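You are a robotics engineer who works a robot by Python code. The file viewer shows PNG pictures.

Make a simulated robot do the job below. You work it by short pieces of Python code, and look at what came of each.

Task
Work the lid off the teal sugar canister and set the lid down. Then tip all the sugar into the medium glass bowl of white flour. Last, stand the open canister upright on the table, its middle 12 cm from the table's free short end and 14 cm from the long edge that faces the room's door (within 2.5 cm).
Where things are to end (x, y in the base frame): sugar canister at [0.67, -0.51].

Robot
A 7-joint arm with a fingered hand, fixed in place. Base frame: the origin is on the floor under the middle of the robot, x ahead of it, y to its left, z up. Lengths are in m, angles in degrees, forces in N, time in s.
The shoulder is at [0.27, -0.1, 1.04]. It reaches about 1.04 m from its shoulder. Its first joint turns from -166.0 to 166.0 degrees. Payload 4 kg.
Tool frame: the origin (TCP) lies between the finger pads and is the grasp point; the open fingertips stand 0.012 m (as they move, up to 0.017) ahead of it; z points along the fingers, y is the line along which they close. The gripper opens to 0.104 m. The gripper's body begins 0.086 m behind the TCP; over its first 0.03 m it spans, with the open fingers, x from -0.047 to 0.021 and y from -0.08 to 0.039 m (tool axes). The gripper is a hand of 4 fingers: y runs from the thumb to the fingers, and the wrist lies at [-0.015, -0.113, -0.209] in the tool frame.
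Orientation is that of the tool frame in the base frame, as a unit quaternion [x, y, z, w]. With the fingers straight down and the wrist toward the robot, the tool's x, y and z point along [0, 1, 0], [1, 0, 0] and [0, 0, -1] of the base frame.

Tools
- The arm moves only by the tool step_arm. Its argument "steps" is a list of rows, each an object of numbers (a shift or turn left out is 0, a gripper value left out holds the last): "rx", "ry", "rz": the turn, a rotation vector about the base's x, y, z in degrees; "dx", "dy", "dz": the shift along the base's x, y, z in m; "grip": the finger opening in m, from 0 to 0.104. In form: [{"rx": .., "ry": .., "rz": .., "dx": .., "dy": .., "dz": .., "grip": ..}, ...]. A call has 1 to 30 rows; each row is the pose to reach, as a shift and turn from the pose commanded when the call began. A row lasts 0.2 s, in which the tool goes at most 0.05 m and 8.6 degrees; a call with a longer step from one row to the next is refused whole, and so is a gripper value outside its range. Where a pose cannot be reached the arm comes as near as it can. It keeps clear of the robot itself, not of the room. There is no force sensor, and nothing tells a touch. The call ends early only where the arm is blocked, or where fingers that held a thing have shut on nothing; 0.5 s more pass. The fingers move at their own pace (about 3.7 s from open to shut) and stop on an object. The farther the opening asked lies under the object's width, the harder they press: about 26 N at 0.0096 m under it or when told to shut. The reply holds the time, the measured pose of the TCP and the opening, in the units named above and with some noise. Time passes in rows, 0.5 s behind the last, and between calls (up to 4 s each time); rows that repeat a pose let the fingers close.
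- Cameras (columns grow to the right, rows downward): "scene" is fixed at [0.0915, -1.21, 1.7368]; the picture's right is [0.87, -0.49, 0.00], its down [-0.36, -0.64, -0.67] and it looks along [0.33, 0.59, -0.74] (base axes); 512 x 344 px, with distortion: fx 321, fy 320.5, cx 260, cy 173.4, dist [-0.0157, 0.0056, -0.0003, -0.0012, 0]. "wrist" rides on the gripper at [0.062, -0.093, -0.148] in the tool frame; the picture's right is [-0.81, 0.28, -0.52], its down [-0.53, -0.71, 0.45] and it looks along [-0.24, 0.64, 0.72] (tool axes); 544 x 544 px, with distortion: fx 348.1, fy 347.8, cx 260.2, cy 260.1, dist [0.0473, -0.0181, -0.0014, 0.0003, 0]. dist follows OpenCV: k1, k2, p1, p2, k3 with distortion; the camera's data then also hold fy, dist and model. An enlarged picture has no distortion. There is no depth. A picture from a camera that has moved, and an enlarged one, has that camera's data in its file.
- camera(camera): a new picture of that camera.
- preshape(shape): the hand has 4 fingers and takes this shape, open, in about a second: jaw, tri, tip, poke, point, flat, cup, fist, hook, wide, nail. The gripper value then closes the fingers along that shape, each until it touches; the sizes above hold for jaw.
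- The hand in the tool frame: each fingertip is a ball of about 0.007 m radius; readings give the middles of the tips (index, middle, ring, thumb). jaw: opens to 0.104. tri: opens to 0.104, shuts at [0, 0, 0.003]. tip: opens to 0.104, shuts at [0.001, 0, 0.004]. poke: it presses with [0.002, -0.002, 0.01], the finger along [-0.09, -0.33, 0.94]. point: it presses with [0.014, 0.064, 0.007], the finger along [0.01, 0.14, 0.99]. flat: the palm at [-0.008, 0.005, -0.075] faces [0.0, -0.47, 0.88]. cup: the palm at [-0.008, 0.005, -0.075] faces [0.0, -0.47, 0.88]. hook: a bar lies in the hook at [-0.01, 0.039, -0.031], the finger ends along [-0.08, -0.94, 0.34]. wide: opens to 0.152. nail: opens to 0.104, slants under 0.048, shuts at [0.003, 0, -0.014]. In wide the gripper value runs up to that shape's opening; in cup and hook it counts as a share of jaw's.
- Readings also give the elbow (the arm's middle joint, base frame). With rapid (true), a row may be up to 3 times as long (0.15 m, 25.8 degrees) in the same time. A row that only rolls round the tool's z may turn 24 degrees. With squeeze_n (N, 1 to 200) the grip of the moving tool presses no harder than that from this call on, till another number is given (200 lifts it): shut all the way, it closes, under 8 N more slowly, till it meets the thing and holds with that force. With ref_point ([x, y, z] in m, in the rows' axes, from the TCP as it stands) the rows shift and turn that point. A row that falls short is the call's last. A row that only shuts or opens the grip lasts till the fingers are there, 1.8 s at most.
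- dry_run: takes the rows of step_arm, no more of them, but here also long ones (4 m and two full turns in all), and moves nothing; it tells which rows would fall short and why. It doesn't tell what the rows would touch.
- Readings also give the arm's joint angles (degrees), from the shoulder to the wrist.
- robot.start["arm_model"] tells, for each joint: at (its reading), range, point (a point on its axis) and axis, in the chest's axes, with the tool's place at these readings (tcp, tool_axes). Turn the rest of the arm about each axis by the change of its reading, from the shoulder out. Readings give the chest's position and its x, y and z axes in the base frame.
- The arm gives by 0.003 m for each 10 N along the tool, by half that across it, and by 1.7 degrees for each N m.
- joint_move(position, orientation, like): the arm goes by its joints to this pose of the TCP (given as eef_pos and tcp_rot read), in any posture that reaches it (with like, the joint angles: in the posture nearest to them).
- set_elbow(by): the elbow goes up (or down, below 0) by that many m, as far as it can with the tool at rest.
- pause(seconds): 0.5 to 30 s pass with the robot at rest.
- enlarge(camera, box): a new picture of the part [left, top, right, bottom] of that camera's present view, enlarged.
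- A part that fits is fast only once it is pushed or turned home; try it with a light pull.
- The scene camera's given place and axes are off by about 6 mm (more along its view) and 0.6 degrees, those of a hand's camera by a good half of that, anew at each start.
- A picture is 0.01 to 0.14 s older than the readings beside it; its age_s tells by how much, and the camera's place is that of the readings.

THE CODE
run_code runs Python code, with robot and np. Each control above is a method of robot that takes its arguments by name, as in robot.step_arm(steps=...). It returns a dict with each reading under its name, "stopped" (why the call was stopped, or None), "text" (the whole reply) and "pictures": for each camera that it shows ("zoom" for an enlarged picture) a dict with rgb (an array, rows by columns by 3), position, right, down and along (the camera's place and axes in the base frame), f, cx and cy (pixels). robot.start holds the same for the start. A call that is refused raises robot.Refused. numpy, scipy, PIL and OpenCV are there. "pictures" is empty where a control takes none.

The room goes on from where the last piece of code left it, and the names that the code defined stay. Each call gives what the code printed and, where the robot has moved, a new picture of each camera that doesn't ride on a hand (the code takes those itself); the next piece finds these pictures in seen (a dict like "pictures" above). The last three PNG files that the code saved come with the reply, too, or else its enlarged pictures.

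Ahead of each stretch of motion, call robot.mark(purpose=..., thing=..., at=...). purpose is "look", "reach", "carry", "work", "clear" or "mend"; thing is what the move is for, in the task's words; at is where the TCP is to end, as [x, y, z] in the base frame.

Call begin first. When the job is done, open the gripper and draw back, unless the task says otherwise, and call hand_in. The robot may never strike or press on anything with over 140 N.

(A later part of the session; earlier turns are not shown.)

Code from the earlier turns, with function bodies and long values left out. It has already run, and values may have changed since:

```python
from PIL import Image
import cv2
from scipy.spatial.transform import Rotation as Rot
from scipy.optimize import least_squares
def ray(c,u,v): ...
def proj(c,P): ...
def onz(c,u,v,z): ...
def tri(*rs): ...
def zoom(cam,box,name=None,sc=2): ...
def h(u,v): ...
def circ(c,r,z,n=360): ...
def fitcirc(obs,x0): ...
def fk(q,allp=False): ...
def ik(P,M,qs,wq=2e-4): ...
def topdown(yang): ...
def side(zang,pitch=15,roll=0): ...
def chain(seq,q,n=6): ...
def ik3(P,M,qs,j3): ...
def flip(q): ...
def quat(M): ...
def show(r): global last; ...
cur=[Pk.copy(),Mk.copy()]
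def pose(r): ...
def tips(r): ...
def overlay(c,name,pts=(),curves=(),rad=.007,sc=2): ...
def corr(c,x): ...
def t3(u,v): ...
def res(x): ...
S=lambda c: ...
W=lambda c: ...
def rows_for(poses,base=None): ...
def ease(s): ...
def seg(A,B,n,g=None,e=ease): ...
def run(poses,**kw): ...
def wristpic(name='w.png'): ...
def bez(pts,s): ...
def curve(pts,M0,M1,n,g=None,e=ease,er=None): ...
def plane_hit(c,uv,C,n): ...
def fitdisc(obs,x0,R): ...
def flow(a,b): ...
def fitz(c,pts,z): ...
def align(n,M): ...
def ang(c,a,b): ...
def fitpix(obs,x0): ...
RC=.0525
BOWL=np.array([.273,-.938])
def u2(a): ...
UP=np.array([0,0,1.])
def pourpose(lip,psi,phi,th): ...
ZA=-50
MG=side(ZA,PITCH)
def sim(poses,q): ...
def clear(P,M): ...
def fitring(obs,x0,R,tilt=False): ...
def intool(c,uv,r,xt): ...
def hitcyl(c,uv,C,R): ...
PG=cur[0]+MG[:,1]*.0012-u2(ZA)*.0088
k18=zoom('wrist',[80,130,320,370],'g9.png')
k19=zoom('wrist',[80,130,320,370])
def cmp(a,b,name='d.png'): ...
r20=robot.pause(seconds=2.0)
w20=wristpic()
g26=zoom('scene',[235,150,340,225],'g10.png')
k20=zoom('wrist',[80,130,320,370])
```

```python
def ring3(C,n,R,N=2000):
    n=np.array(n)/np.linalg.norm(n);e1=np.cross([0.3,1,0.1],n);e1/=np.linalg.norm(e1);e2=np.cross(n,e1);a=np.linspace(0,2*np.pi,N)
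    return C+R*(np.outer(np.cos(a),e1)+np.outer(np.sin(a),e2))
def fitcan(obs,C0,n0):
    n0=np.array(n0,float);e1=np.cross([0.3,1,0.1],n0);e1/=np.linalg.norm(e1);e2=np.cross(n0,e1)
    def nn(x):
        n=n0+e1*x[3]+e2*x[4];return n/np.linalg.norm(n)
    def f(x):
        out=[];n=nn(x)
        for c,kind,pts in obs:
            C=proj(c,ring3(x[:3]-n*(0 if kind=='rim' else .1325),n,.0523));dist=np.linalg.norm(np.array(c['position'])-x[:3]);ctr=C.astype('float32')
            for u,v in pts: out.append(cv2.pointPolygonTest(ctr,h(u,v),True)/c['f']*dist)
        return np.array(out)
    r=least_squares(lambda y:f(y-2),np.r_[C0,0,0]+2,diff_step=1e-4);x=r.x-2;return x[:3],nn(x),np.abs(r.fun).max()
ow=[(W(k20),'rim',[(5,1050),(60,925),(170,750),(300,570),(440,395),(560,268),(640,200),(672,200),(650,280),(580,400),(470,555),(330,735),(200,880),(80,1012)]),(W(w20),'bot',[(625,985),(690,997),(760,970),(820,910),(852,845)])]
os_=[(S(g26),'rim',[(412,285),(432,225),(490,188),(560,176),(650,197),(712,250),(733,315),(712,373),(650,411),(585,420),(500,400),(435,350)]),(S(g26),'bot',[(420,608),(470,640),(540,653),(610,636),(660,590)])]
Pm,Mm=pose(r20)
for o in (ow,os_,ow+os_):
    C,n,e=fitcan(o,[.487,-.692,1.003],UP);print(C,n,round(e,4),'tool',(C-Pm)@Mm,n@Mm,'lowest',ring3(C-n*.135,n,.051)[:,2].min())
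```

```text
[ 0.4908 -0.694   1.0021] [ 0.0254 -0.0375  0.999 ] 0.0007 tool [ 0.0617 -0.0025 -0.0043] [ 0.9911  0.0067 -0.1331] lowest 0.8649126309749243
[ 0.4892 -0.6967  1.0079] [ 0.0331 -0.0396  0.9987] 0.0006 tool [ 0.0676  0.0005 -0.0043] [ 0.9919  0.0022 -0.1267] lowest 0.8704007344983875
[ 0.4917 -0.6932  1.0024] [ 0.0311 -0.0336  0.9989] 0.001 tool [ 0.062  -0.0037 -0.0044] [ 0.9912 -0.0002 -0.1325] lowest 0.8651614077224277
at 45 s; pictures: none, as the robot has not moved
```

```python
ct=np.array([.0618,-.0025,-.0043]);at=np.array([.991,.004,-.133]);at/=np.linalg.norm(at)
def canframe(phi):
    y=np.array([0,1.,0]);y-=at*(y@at);y/=np.linalg.norm(y);z=np.cross(at,y)
    d=y*np.cos(np.radians(phi))+z*np.sin(np.radians(phi));return np.stack([d,np.cross(at,d),at],1)
def pp(lip,psi,phi,th):
    F=canframe(phi);d=u2(psi);k=np.cross(UP,d)
    M=Rot.from_rotvec(k*np.radians(th)).as_matrix()@np.stack([d,k,UP],1)@F.T
    return np.array(lip)-M@(ct+RC*F[:,0]),M
def lipat(psi,th):
    return np.r_[BOWL,np.interp(th,[60,75,90,105,120,140],[1.025,1.0,.978,.966,.962,.962])]-u2(psi)*np.interp(th,[60,100,140],[.042,.036,.028])
hp2=np.array([[x_,y_,z_] for x_ in(-.04,-.025,-.01,.005,.016) for y_,z_ in((.068,.01),(.07,-.02),(.066,-.045),(.045,-.08))]+[[0,-.07,0],[-.047,0,-.09],[-.047,-.04,-.12]])
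def bodypts(P,M):
    B=np.concatenate([ring3(ct-at*s,at,RC,36) for s in np.linspace(0,.135,15)]+[hp2]);return P+B@M.T
def obst(P,M):
    H=bodypts(P,M);o=[]
    for c,r,z in ((BOWL,.097,.944),([.29,-1.18],.14,.968),([.545,-.918],.081,.924)):
        o.append(np.hypot(np.maximum(abs(np.linalg.norm(H[:,:2]-c,axis=1)-r)-.006,0),np.maximum(H[:,2]-z,0)).min())
    o.append(np.linalg.norm(H-[.30,-.79,.885],axis=1).min()-.035)
    return np.array(o)
def mkpaths(psi,phi):
    P1,M1=pp(lipat(psi,60),psi,phi,60)
    carry=curve([cur[0],cur[0]+UP*.08,(cur[0]+P1)/2*[1,1,0]+UP*(P1[2]+.025),P1],cur[1],M1,20,er=lambda s:ease(np.clip((s-.15)/.85,0,1)))
    ths=np.interp(np.linspace(0,1,29)[1:],[0,.04,.25,.75,.96,1],[60,62,86,116,133.5,135])
    pour=[pp(lipat(psi,t),psi,phi,t)+(None,) for t in ths]
    return carry,pour
qnow=np.array(r20['joint angles'])
for psi,phi in ((-145,0),(-150,0),(-150,-8),(-155,-8),(-160,-8),(-160,-15)):
    carry,pour=mkpaths(psi,phi);Q=sim(carry+pour,qnow)
    print(psi,phi,'60:',Q[19].round(),'135:',Q[-1].round(),'maxstep',abs(np.diff(Q,axis=0)).max(0).round(1),np.array([obst(P,M) for P,M,g in carry+pour]).min(0).round(3))
```

```text
-145 0 60: [113.  38.  35. 100.   9.  -5. 108.   0.] 135: [128.  64.  53.  66.  29.  51. 131.   0.] maxstep [4.1 2.1 3.2 3.4 2.2 6.3 4.  0. ] [0.014 0.058 0.059 0.058]
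-150 0 60: [106.  37.  27.  99.  21.  -8. 104.   0.] 135: [127.  60.  49.  71.  38.  45. 127.   0.] maxstep [3.  2.1 2.8 3.4 1.1 6.1 3.3 0. ] [0.014 0.056 0.053 0.065]
-150 -8 60: [115.  42.  38. 101.  -2. -15. 118.   0.] 135: [136.  72.  71.  78.  14.  28. 136.   0.] maxstep [4.1 2.2 3.4 3.2 3.  5.5 4.8 0. ] [0.011 0.056 0.053 0.059]
-155 -8 60: [108.  40.  32. 100.  10. -17. 114.   0.] 135: [136.  70.  70.  82.  20.  21. 133.   0.] maxstep [3.2 2.  3.4 3.3 1.7 5.3 4.1 0. ] [0.011 0.054 0.049 0.063]
-160 -8 60: [102.  40.  27.  99.  21. -19. 109.   0.] 135: [136.  69.  70.  85.  26.  14. 130.   0.] maxstep [3.  1.8 3.5 3.4 1.  5.  3.5 0. ] [0.011 0.053 0.046 0.067]
-160 -15 60: [107.  43.  32. 100.   4. -26. 119.   0.] 135: [139.  77.  79.  89.   2.   2. 145.   0.] maxstep [3.1 2.  3.2 3.2 2.1 4.5 4.5 0. ] [0.008 0.053 0.046 0.064]
at 45 s; pictures: none, as the robot has not moved
```

```python
def lipat(psi,th):
    return np.r_[BOWL,np.interp(th,[60,75,90,105,120,140],[1.030,1.006,.983,.968,.963,.963])]-u2(psi)*np.interp(th,[60,100,140],[.042,.036,.028])
PSI,PHI=-152,-3
carry,pour=mkpaths(PSI,PHI)
print([round(obst(P,M)[0],3) for P,M,g in carry+pour])
d=robot.dry_run(steps=rows_for(carry+pour[2::3]+pour[-1:]))['text'];print(d);assert 'every row' in d
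robot.mark(purpose='carry',thing='sugar canister',at=carry[-1][0].tolist())
r21=run(carry)
w21=wristpic();g27=zoom('scene',[200,215,380,344]);k21=zoom('wrist',[80,130,320,370]);cmp(k20,k21)
Pm,Mm=pose(r21)
overlay(S(g27),'g10.png',[],[ring3(Pm+Mm@ct,Mm@at,RC),circ(BOWL,.102,.941)])
```

```text
[np.float64(0.155), np.float64(0.155), np.float64(0.154), np.float64(0.152), np.float64(0.149), np.float64(0.145), np.float64(0.139), np.float64(0.131), np.float64(0.121), np.float64(0.11), np.float64(0.098), np.float64(0.086), np.float64(0.073), np.float64(0.062), np.float64(0.051), np.float64(0.042), np.float64(0.035), np.float64(0.029), np.float64(0.025), np.float64(0.024), np.float64(0.025), np.float64(0.024), np.float64(0.024), np.float64(0.024), np.float64(0.022), np.float64(0.021), np.float64(0.019), np.float64(0.019), np.float64(0.018), np.float64(0.018), np.float64(0.017), np.float64(0.017), np.float64(0.017), np.float64(0.017), np.float64(0.017), np.float64(0.016), np.float64(0.017), np.float64(0.018), np.float64(0.019), np.float64(0.02), np.float64(0.021), np.float64(0.023), np.float64(0.025), np.float64(0.027), np.float64(0.029), np.float64(0.032), np.float64(0.034), np.float64(0.035)]
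every row is in reach
fingertips at the last pose, as now bent (base frame): [[0.341, -0.904, 0.995], [0.349, -0.899, 1.011], [0.356, -0.888, 1.021], [0.266, -0.935, 1.086]]
{'stopped': None, 'time_s': 49.6, 'eef_pos': [0.3792, -0.8772, 1.0411], 'tcp_rot': [0.393, -0.597, 0.698, -0.033], 'width': 0.1035, 'shape': 'wide', 'fingertips': [[0.0063, 0.0605, 0.0022], [-0.0108, 0.056, 0.0033], [-0.0278, 0.0558, 0.0003], [0.0007, -0.0606, 0.0015]], 'joint angles': [106.6, 36.9, 28.9, 100.0, 14.5, -10.7, 110.4]}
at 50 s; pictures: scene, w.png, d.png, g10.png
```

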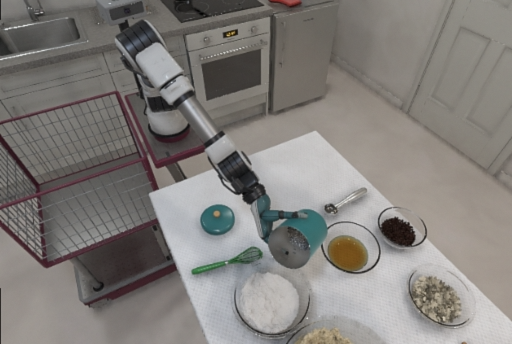

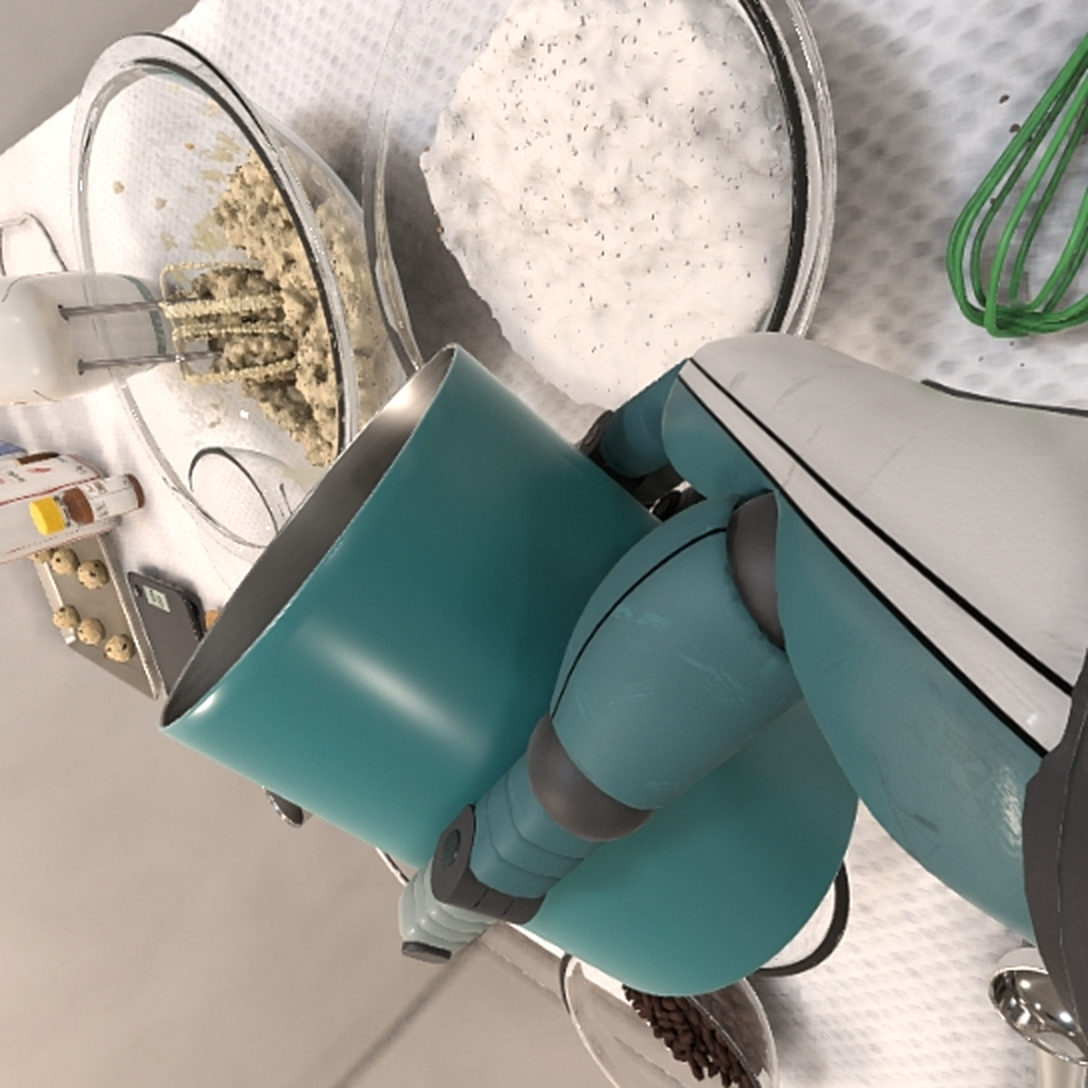

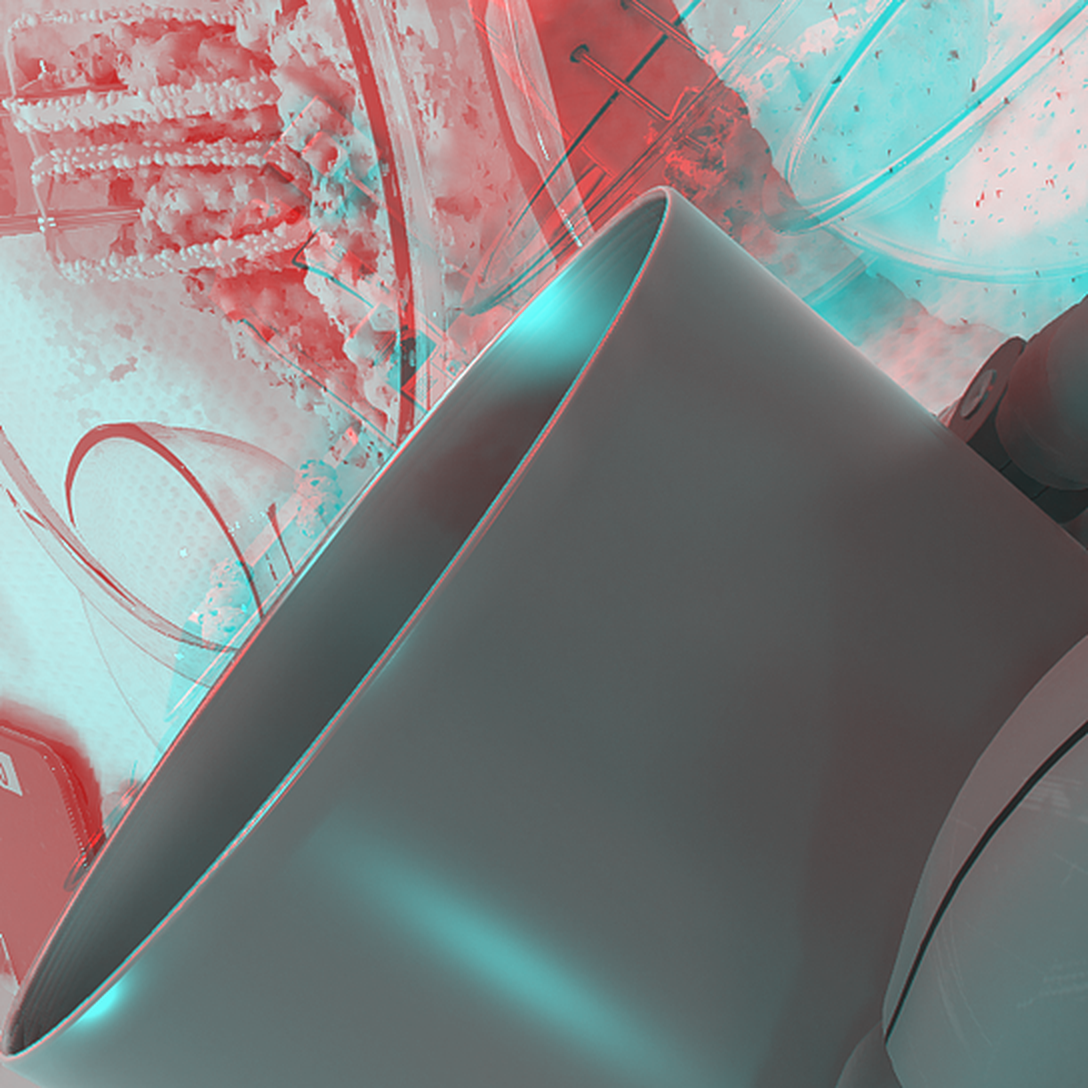

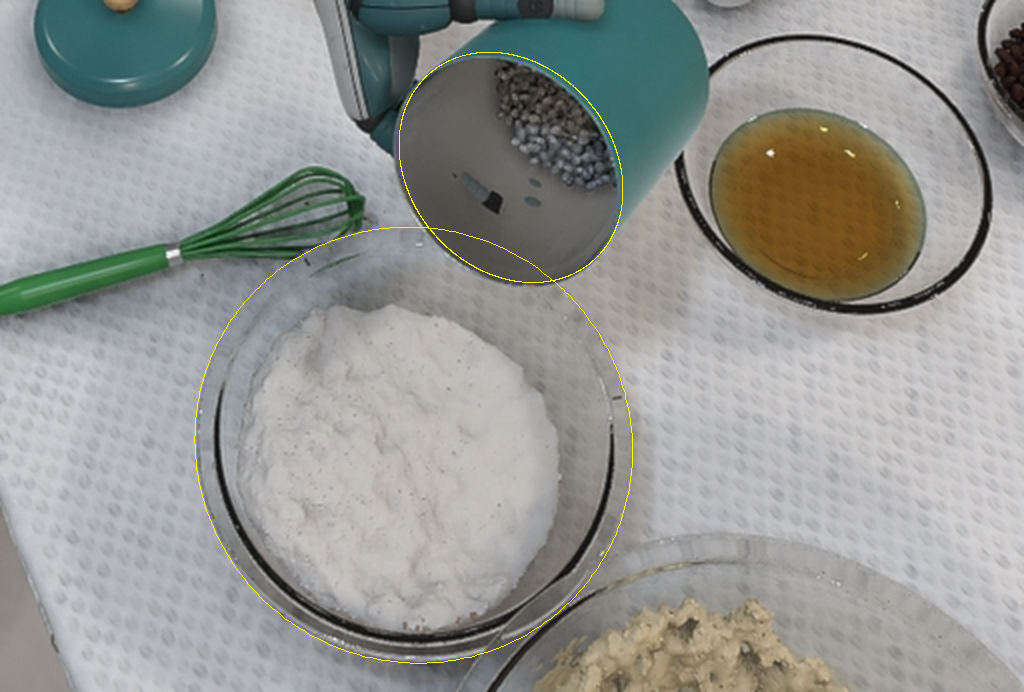

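```python
g28=zoom('scene',[265,220,325,270],'g28.png')
ths=[62,66,71,76,81,86,90,93.5,96.5,99,101.5,104]
p1=[pp(lipat(PSI,t),PSI,PHI,t)+(None,) for t in ths]
robot.mark(purpose='work',thing='sugar into the medium glass bowl of white flour',at=pour[-1][0].tolist())
r22=run(p1)
w22=wristpic();g29=zoom('scene',[210,225,380,344],'g10.png')
```

```text
{'stopped': None, 'time_s': 53.1, 'eef_pos': [0.3433, -0.8962, 1.0333], 'tcp_rot': [0.127, -0.667, 0.671, -0.298], 'width': 0.1035, 'shape': 'wide', 'fingertips': [[0.0063, 0.0605, 0.0022], [-0.0114, 0.0569, 0.0036], [-0.0273, 0.0583, 0.0002], [-0.0005, -0.0602, 0.0016]], 'joint angles': [128.3, 53.0, 54.3, 88.5, 22.5, 15.5, 118.0]}
at 54 s; pictures: scene, g28.png, w.png, g10.png
```

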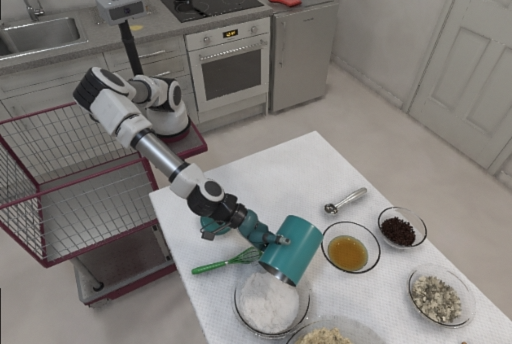

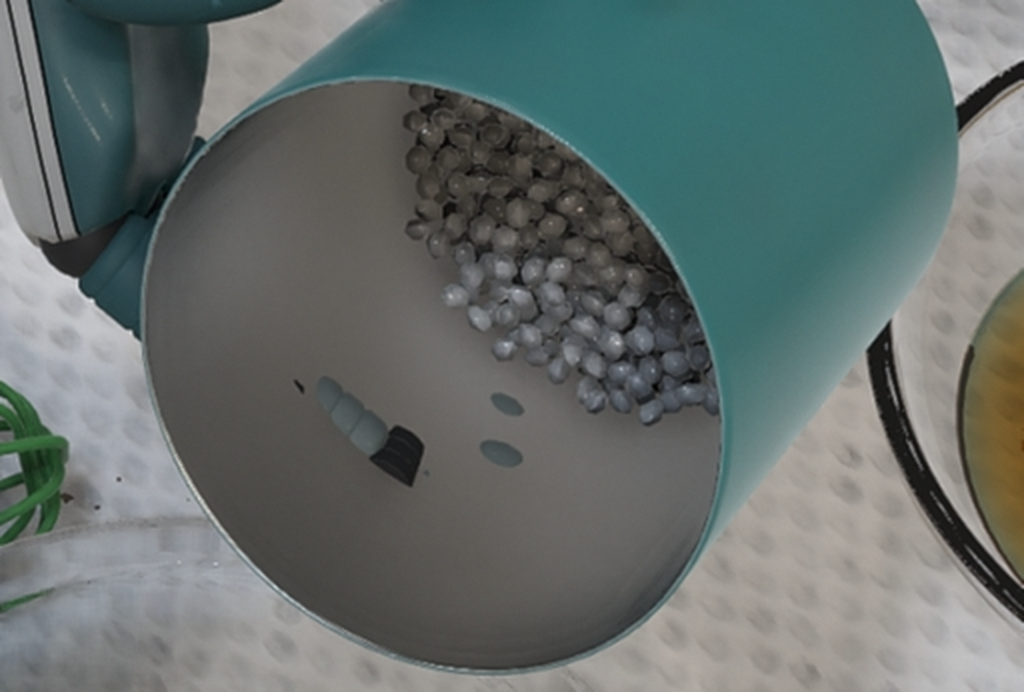

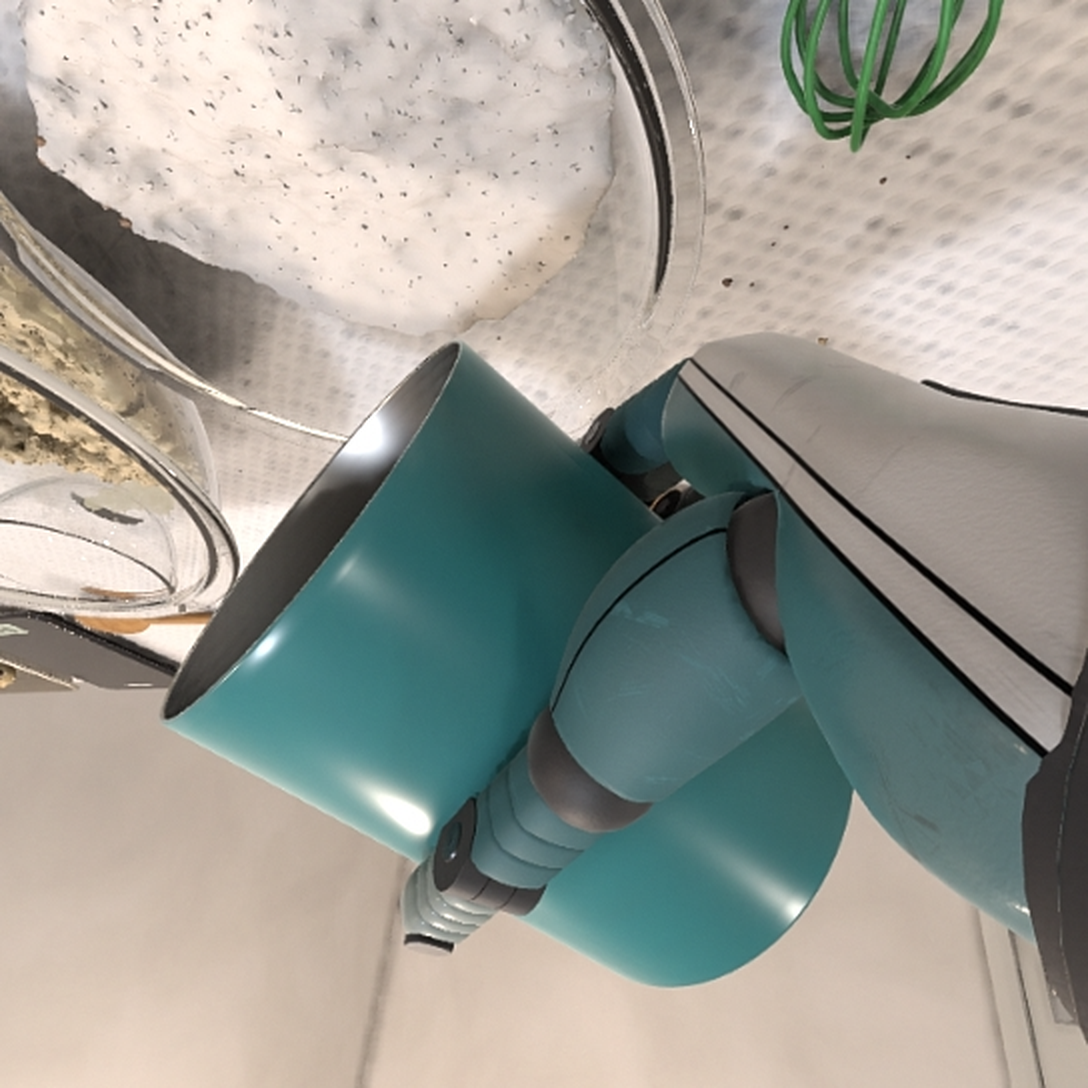

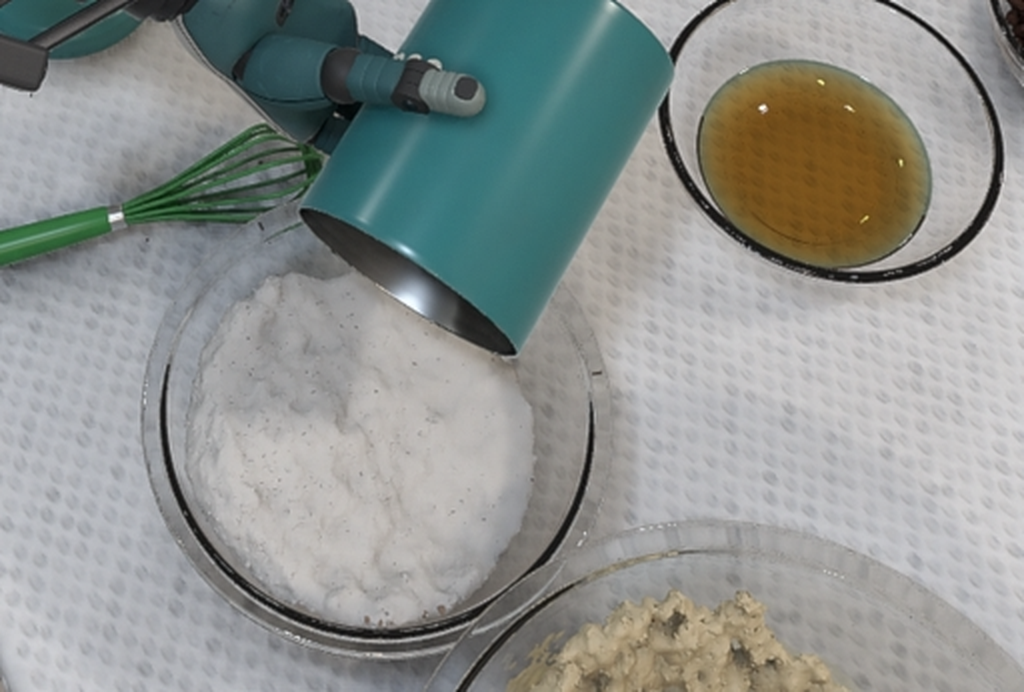

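```python
ths=np.r_[np.arange(105.3,130,1.3),131.5,133,134.3,135]
p2=[pp(lipat(PSI,t)-UP*min(.003,(t-104)*.0003),PSI,PHI,t)+(None,) for t in ths]
Q=sim(p2,np.array(r22['joint angles']));print(Q[-1].round(),fk(Q[-1,:7],True)[2][3],r22['elbow'],min(obst(P,M)[0] for P,M,g in p2))
d=robot.dry_run(steps=rows_for(p2))['text'];print(d);assert 'every row' in d
robot.mark(purpose='work',thing='sugar into the medium glass bowl of white flour',at=p2[-1][0].tolist())
r23=run(p2);print(r23['elbow'])
w23=wristpic();g30=zoom('scene',[210,225,380,344],'g10.png')
```

```text
[131.  64.  58.  76.  32.  35. 128.   0.] [ 0.0382 -0.4153  1.2108] [0.0778, -0.3992, 1.2752] 0.016043167916948448
every row is in reach
fingertips at the last pose, as now bent (base frame): [[0.341, -0.904, 0.992], [0.35, -0.899, 1.006], [0.358, -0.889, 1.017], [0.267, -0.936, 1.082]]
{'stopped': None, 'time_s': 59.3, 'eef_pos': [0.3045, -0.9178, 1.0375], 'tcp_rot': [0.073, 0.656, -0.594, 0.46], 'width': 0.1034, 'shape': 'wide', 'fingertips': [[0.0063, 0.0605, 0.0022], [-0.0114, 0.0569, 0.0036], [-0.0274, 0.0569, 0.0013], [-0.0005, -0.0602, 0.0016]], 'joint angles': [131.3, 62.7, 57.5, 75.9, 33.0, 35.8, 127.3]}
[0.0388, -0.4135, 1.2138]
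at 59 s; pictures: scene, w.png, g10.png
```

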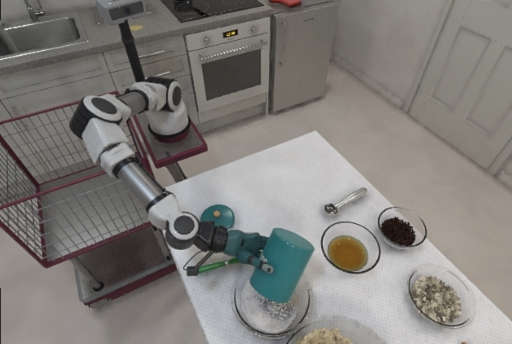

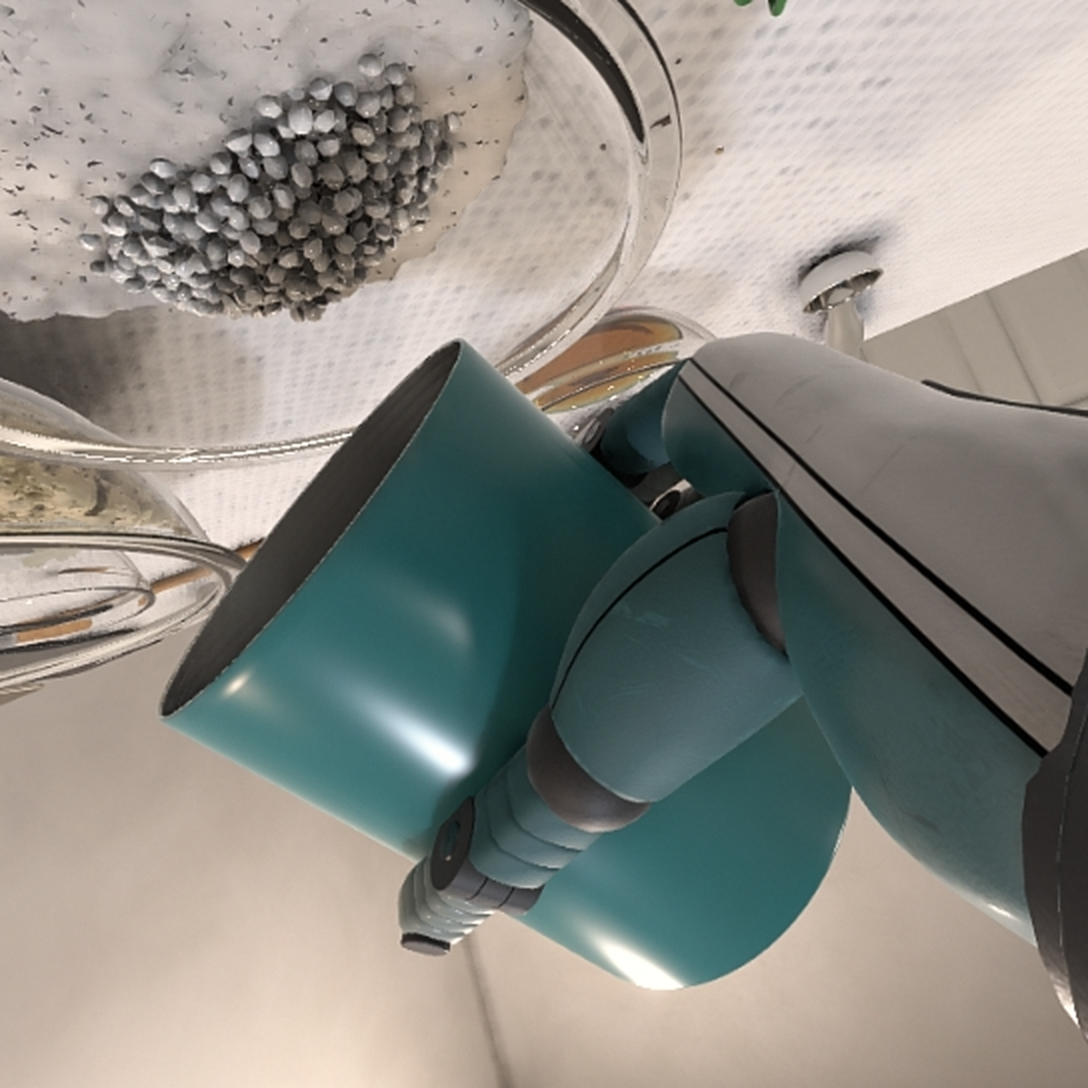

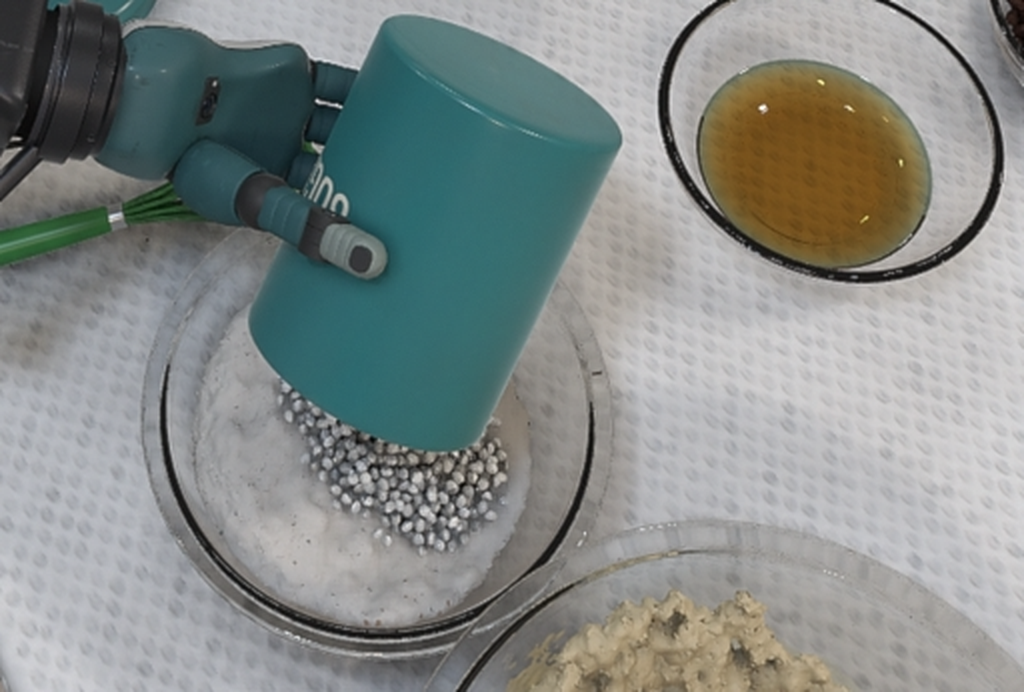

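```python
def lip2(t):
    L=lipat(PSI,t)-UP*np.clip((t-104)*.0003,0,.003)
    if t<60:L=L+UP*(60-t)*.0014
    return L
fw=[137,141,145,147.5,148]
bk=[146,141,134,126,118,110,102,94,86,78,70,63,57,52,50]
p3=[pp(lip2(t),PSI,PHI,t)+(None,) for t in fw]+[pp(lip2(t)+UP*.008*min(1,(148-t)/30),PSI,PHI,t)+(None,) for t in bk]
Q=sim(p3,np.array(r23['joint angles']));print(Q[4].round(),fk(Q[4,:7],True)[2][[3,5,6]],p3[4][0]+p3[4][1]@[.062,-.093,-.148],np.array([obst(P,M) for P,M,g in p3]).min(0))
assert (p3[4][0]+p3[4][1]@[.062,-.093,-.148])[2]>.99
d=robot.dry_run(steps=rows_for(p3))['text'];print(d);assert 'every row' in d
robot.mark(purpose='work',thing='sugar into the medium glass bowl of white flour',at=p3[-1][0].tolist())
r24=run(p3)
w24=wristpic();g31=zoom('scene',[200,215,380,344],'g10.png');g32=zoom('scene',[262,212,332,268],'g28.png');k24=zoom('wrist',[80,130,320,370])
```

```text
[131.  67.  58.  70.  37.  43. 133.   0.] [[ 0.0316 -0.4232  1.1848]
 [ 0.1042 -0.7799  1.0824]
 [ 0.164  -0.8133  1.0677]] [ 0.1184 -0.8538  1.0157] [0.0242 0.0463 0.062  0.0759]
every row is in reach
fingertips at the last pose, as now bent (base frame): [[0.343, -0.903, 1.008], [0.356, -0.896, 0.999], [0.365, -0.885, 0.989], [0.412, -0.858, 1.096]]
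{'stopped': None, 'time_s': 63.7, 'eef_pos': [0.3784, -0.8783, 1.0511], 'tcp_rot': [0.447, -0.571, 0.688, 0.028], 'width': 0.1029, 'shape': 'wide', 'fingertips': [[0.0063, 0.0605, 0.0022], [-0.0101, 0.056, 0.0035], [-0.0283, 0.0571, -0.0001], [0.0003, -0.0598, 0.0009]], 'joint angles': [98.0, 34.2, 18.8, 101.3, 16.0, -15.2, 106.6]}
at 64 s; pictures: scene, w.png, g10.png, g28.png
```

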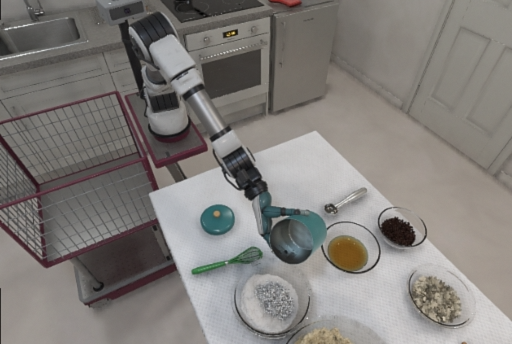

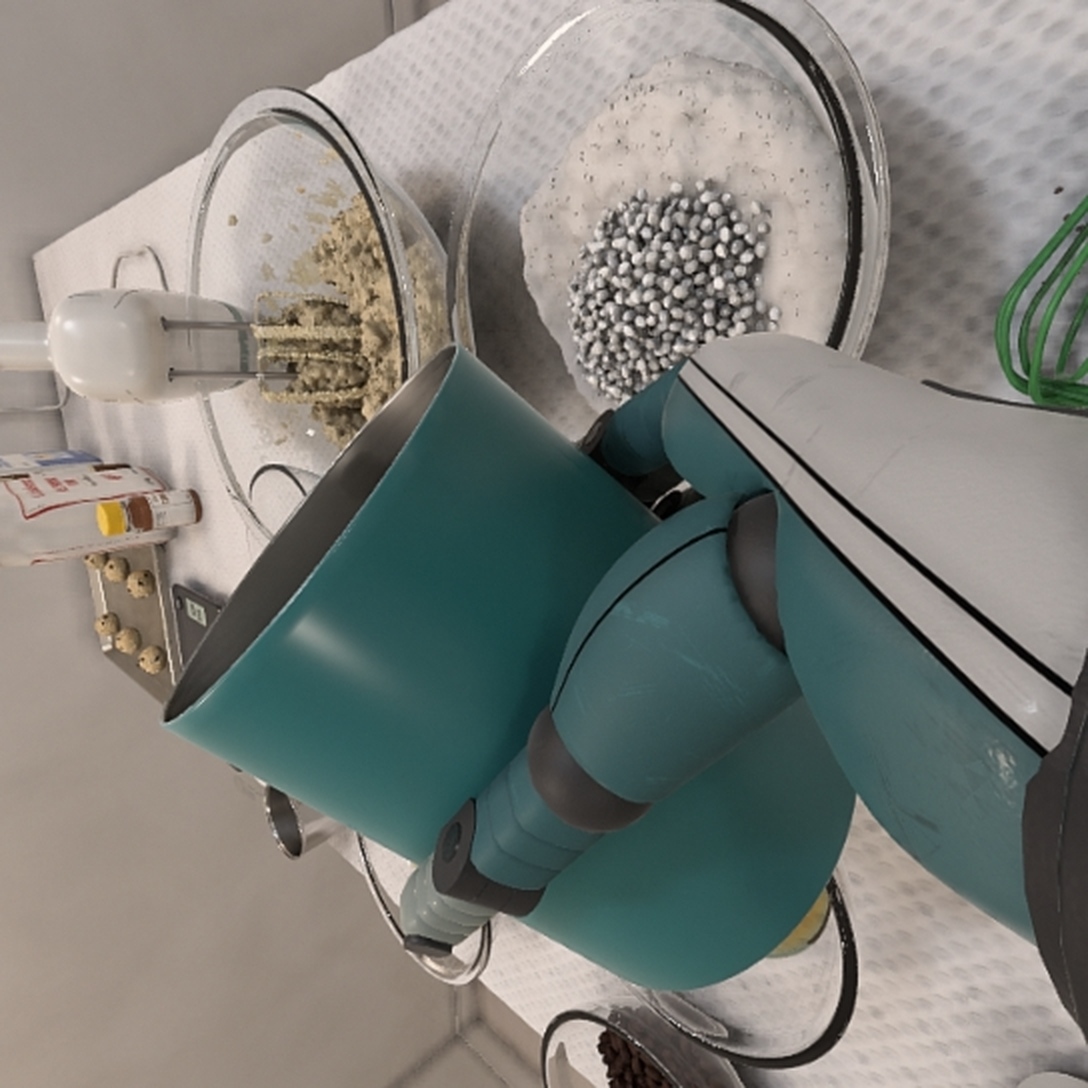

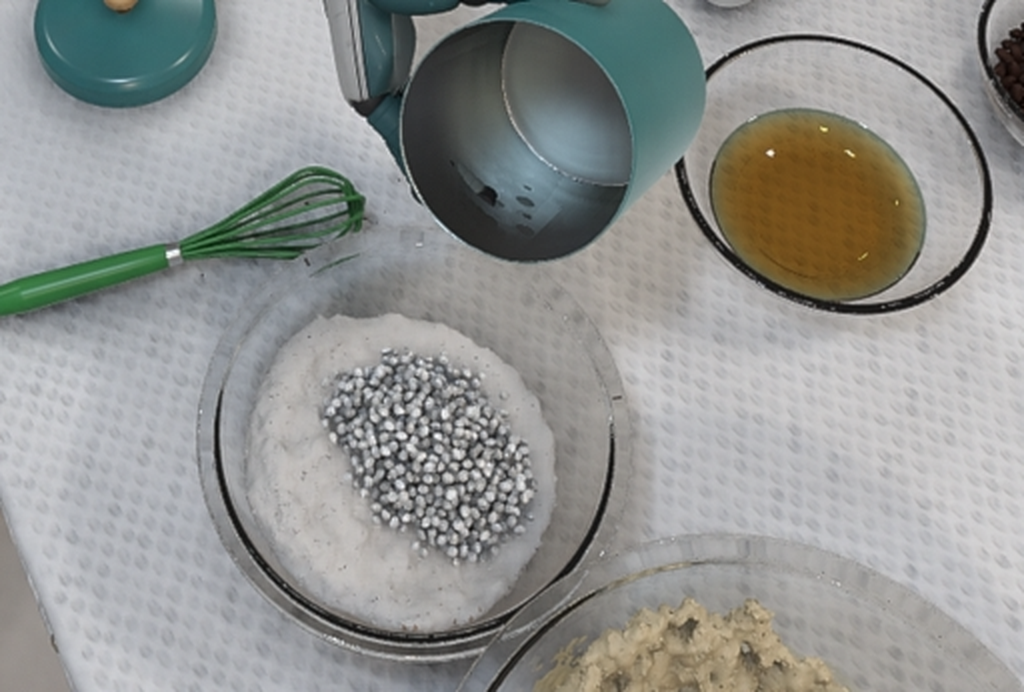

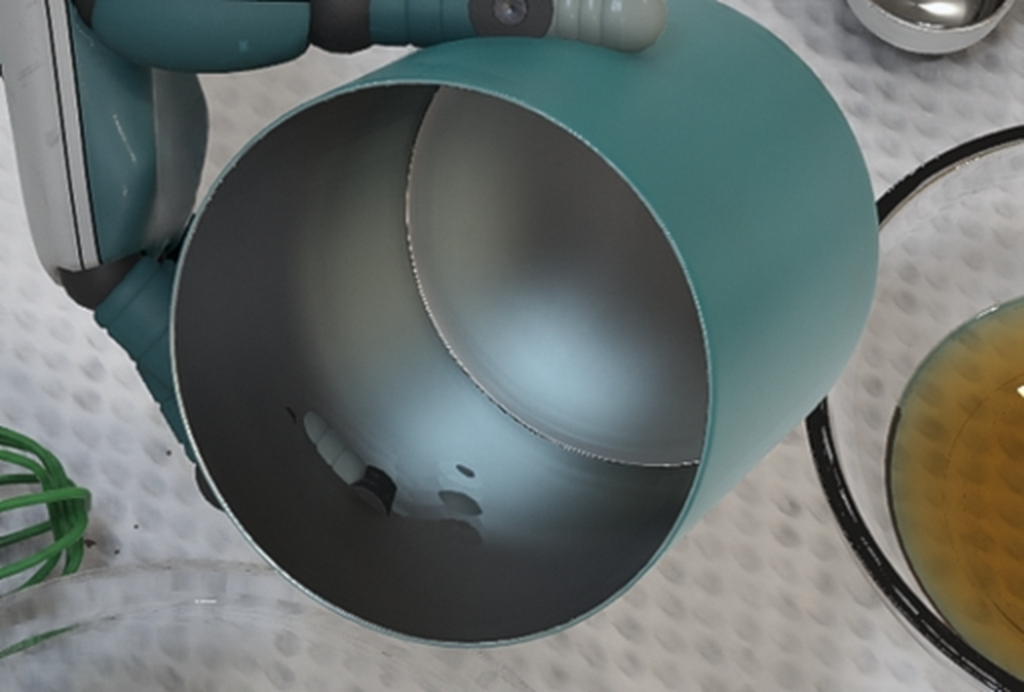

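```python
Pm,Mm=pose(r24)
ow=[(W(w24),'rim',[(164,719),(185,665),(240,578),(300,500),(370,420),(430,360),(456,345),(447,380),(410,445),(350,530),(290,603),(230,668),(190,708)]),(W(w24),'bot',[(625,977),(690,989),(760,963),(820,895),(850,835)])]
C,n,e=fitcan(ow,Pm+Mm@ct,Mm@at);print(e,(C-Pm)@Mm,n@Mm)
overlay(W(w24),'w.png',[],[ring3(C,n,.0523),ring3(C-n*.1325,n,.0523)])
ct=(C-Pm)@Mm;at=n@Mm
GOAL=np.array([.668,-.512])
def placepose(zang):
    F=canframe(0);d=u2(zang-90);M=np.stack([d,np.cross(UP,d),UP],1)@F.T
    return np.r_[GOAL,.9932]-M@ct,M
def mkplace(zang):
    P1,M1=placepose(zang)
    go=curve([cur[0],cur[0]+[.05,.11,0],P1+UP*.11+[-.03,-.04,0],P1+UP*.05,P1],cur[1],M1,24,er=lambda s:ease(min(1,s/.7)))
    out=[(P1,M1,.135)]+curve([P1,P1-u2(zang)*.07+UP*.01,P1-u2(zang)*.12+UP*.16],M1,Rot.from_rotvec(u2(zang+90)*np.radians(15)).as_matrix()@M1,10,.15)
    return go,out
for zang in (-30,-40,-50,-60):
    go,out=mkplace(zang);Q=sim(go+out,np.array(r24['joint angles']));print(zang,Q[23].round(),Q[-1].round(),Q[:,3].max().round(),Q[:,7].max().round(3),np.array([obst(P,M) for P,M,g in go]).min(0).round(3))
```

```text
0.0009825176793794965 [ 0.06    0.0016 -0.0049] [ 0.9902  0.0073 -0.1392]
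-30 [ 58.  46.  23. 140.  26. -94.  72.   0.] [125. -22.  74. 147.  21. -25.  82.   0.] 147.0 0.468 [0.029 0.13  0.055 0.074]
-40 [ 50.  46.  21. 137.  43. -94.  74.   0.] [ 76.  -1.  49. 147.  71. -54.  41.   0.] 147.0 0.269 [0.029 0.13  0.055 0.074]
-50 [ 43.  46.  18. 132.  57. -93.  75.   0.] [ 46.   4.  29. 146.  83. -67.  43.   0.] 146.0 0.0 [0.029 0.13  0.055 0.075]
-60 [ 37.  46.  16. 126.  71. -92.  73.   0.] [ 38.  10.  28. 138.  96. -78.  41.   0.] 139.0 0.0 [0.029 0.13  0.054 0.075]
at 64 s; pictures: w.png
```

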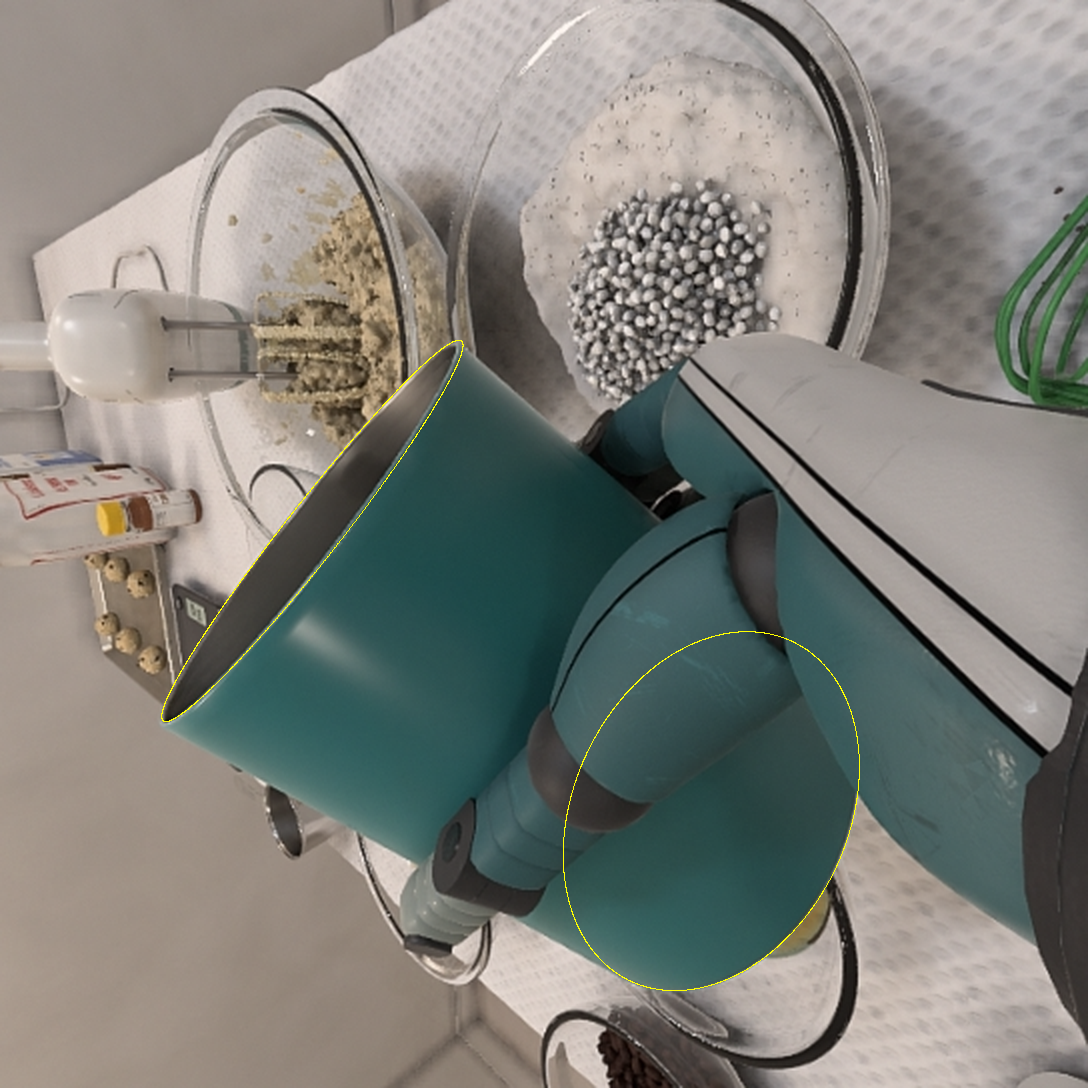

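```python
ct=np.array([.0618,-.0003,-.0046])
go,out=mkplace(-60)
print(go[-1][0],[round(bodypts(P,M)[:,2].min(),3) for P,M,g in go])
d=robot.dry_run(steps=rows_for(go+out[2::2]))['text'];print(d);assert 'every row' in d
robot.mark(purpose='carry',thing='sugar canister',at=go[-1][0].tolist())
r25=run(go)
w25=wristpic();g33=zoom('scene',[250,100,350,175],'g10.png');k25=zoom('wrist',[80,130,320,370]);cmp(k24,k25);g34=zoom('wrist',[260,380,440,540],'g9.png')
overlay(S(g33),'g10.png',[],[circ(GOAL,.0523,.998),circ(GOAL,.0523,.8647)])
```

```text
[ 0.6653 -0.5089  0.9314] [np.float64(0.964), np.float64(0.963), np.float64(0.962), np.float64(0.961), np.float64(0.96), np.float64(0.959), np.float64(0.957), np.float64(0.956), np.float64(0.953), np.float64(0.95), np.float64(0.946), np.float64(0.941), np.float64(0.935), np.float64(0.928), np.float64(0.919), np.float64(0.91), np.float64(0.9), np.float64(0.89), np.float64(0.881), np.float64(0.873), np.float64(0.867), np.float64(0.862), np.float64(0.859), np.float64(0.858)]
every row is in reach
fingertips at the last pose, as now bent (base frame): [[0.556, -0.439, 1.096], [0.557, -0.433, 1.08], [0.55, -0.424, 1.066], [0.658, -0.376, 1.09]]
{'stopped': None, 'time_s': 68.9, 'eef_pos': [0.6655, -0.5082, 0.9317], 'tcp_rot': [0.655, -0.374, 0.567, 0.329], 'width': 0.1026, 'shape': 'wide', 'fingertips': [[0.0063, 0.0605, 0.0022], [-0.0101, 0.056, 0.0035], [-0.0281, 0.0561, 0.0019], [-0.0001, -0.0606, 0.0012]], 'joint angles': [35.2, 45.6, 13.5, 126.7, 71.3, -90.3, 73.9]}
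at 69 s; pictures: scene, d.png, g9.png, g10.png
```

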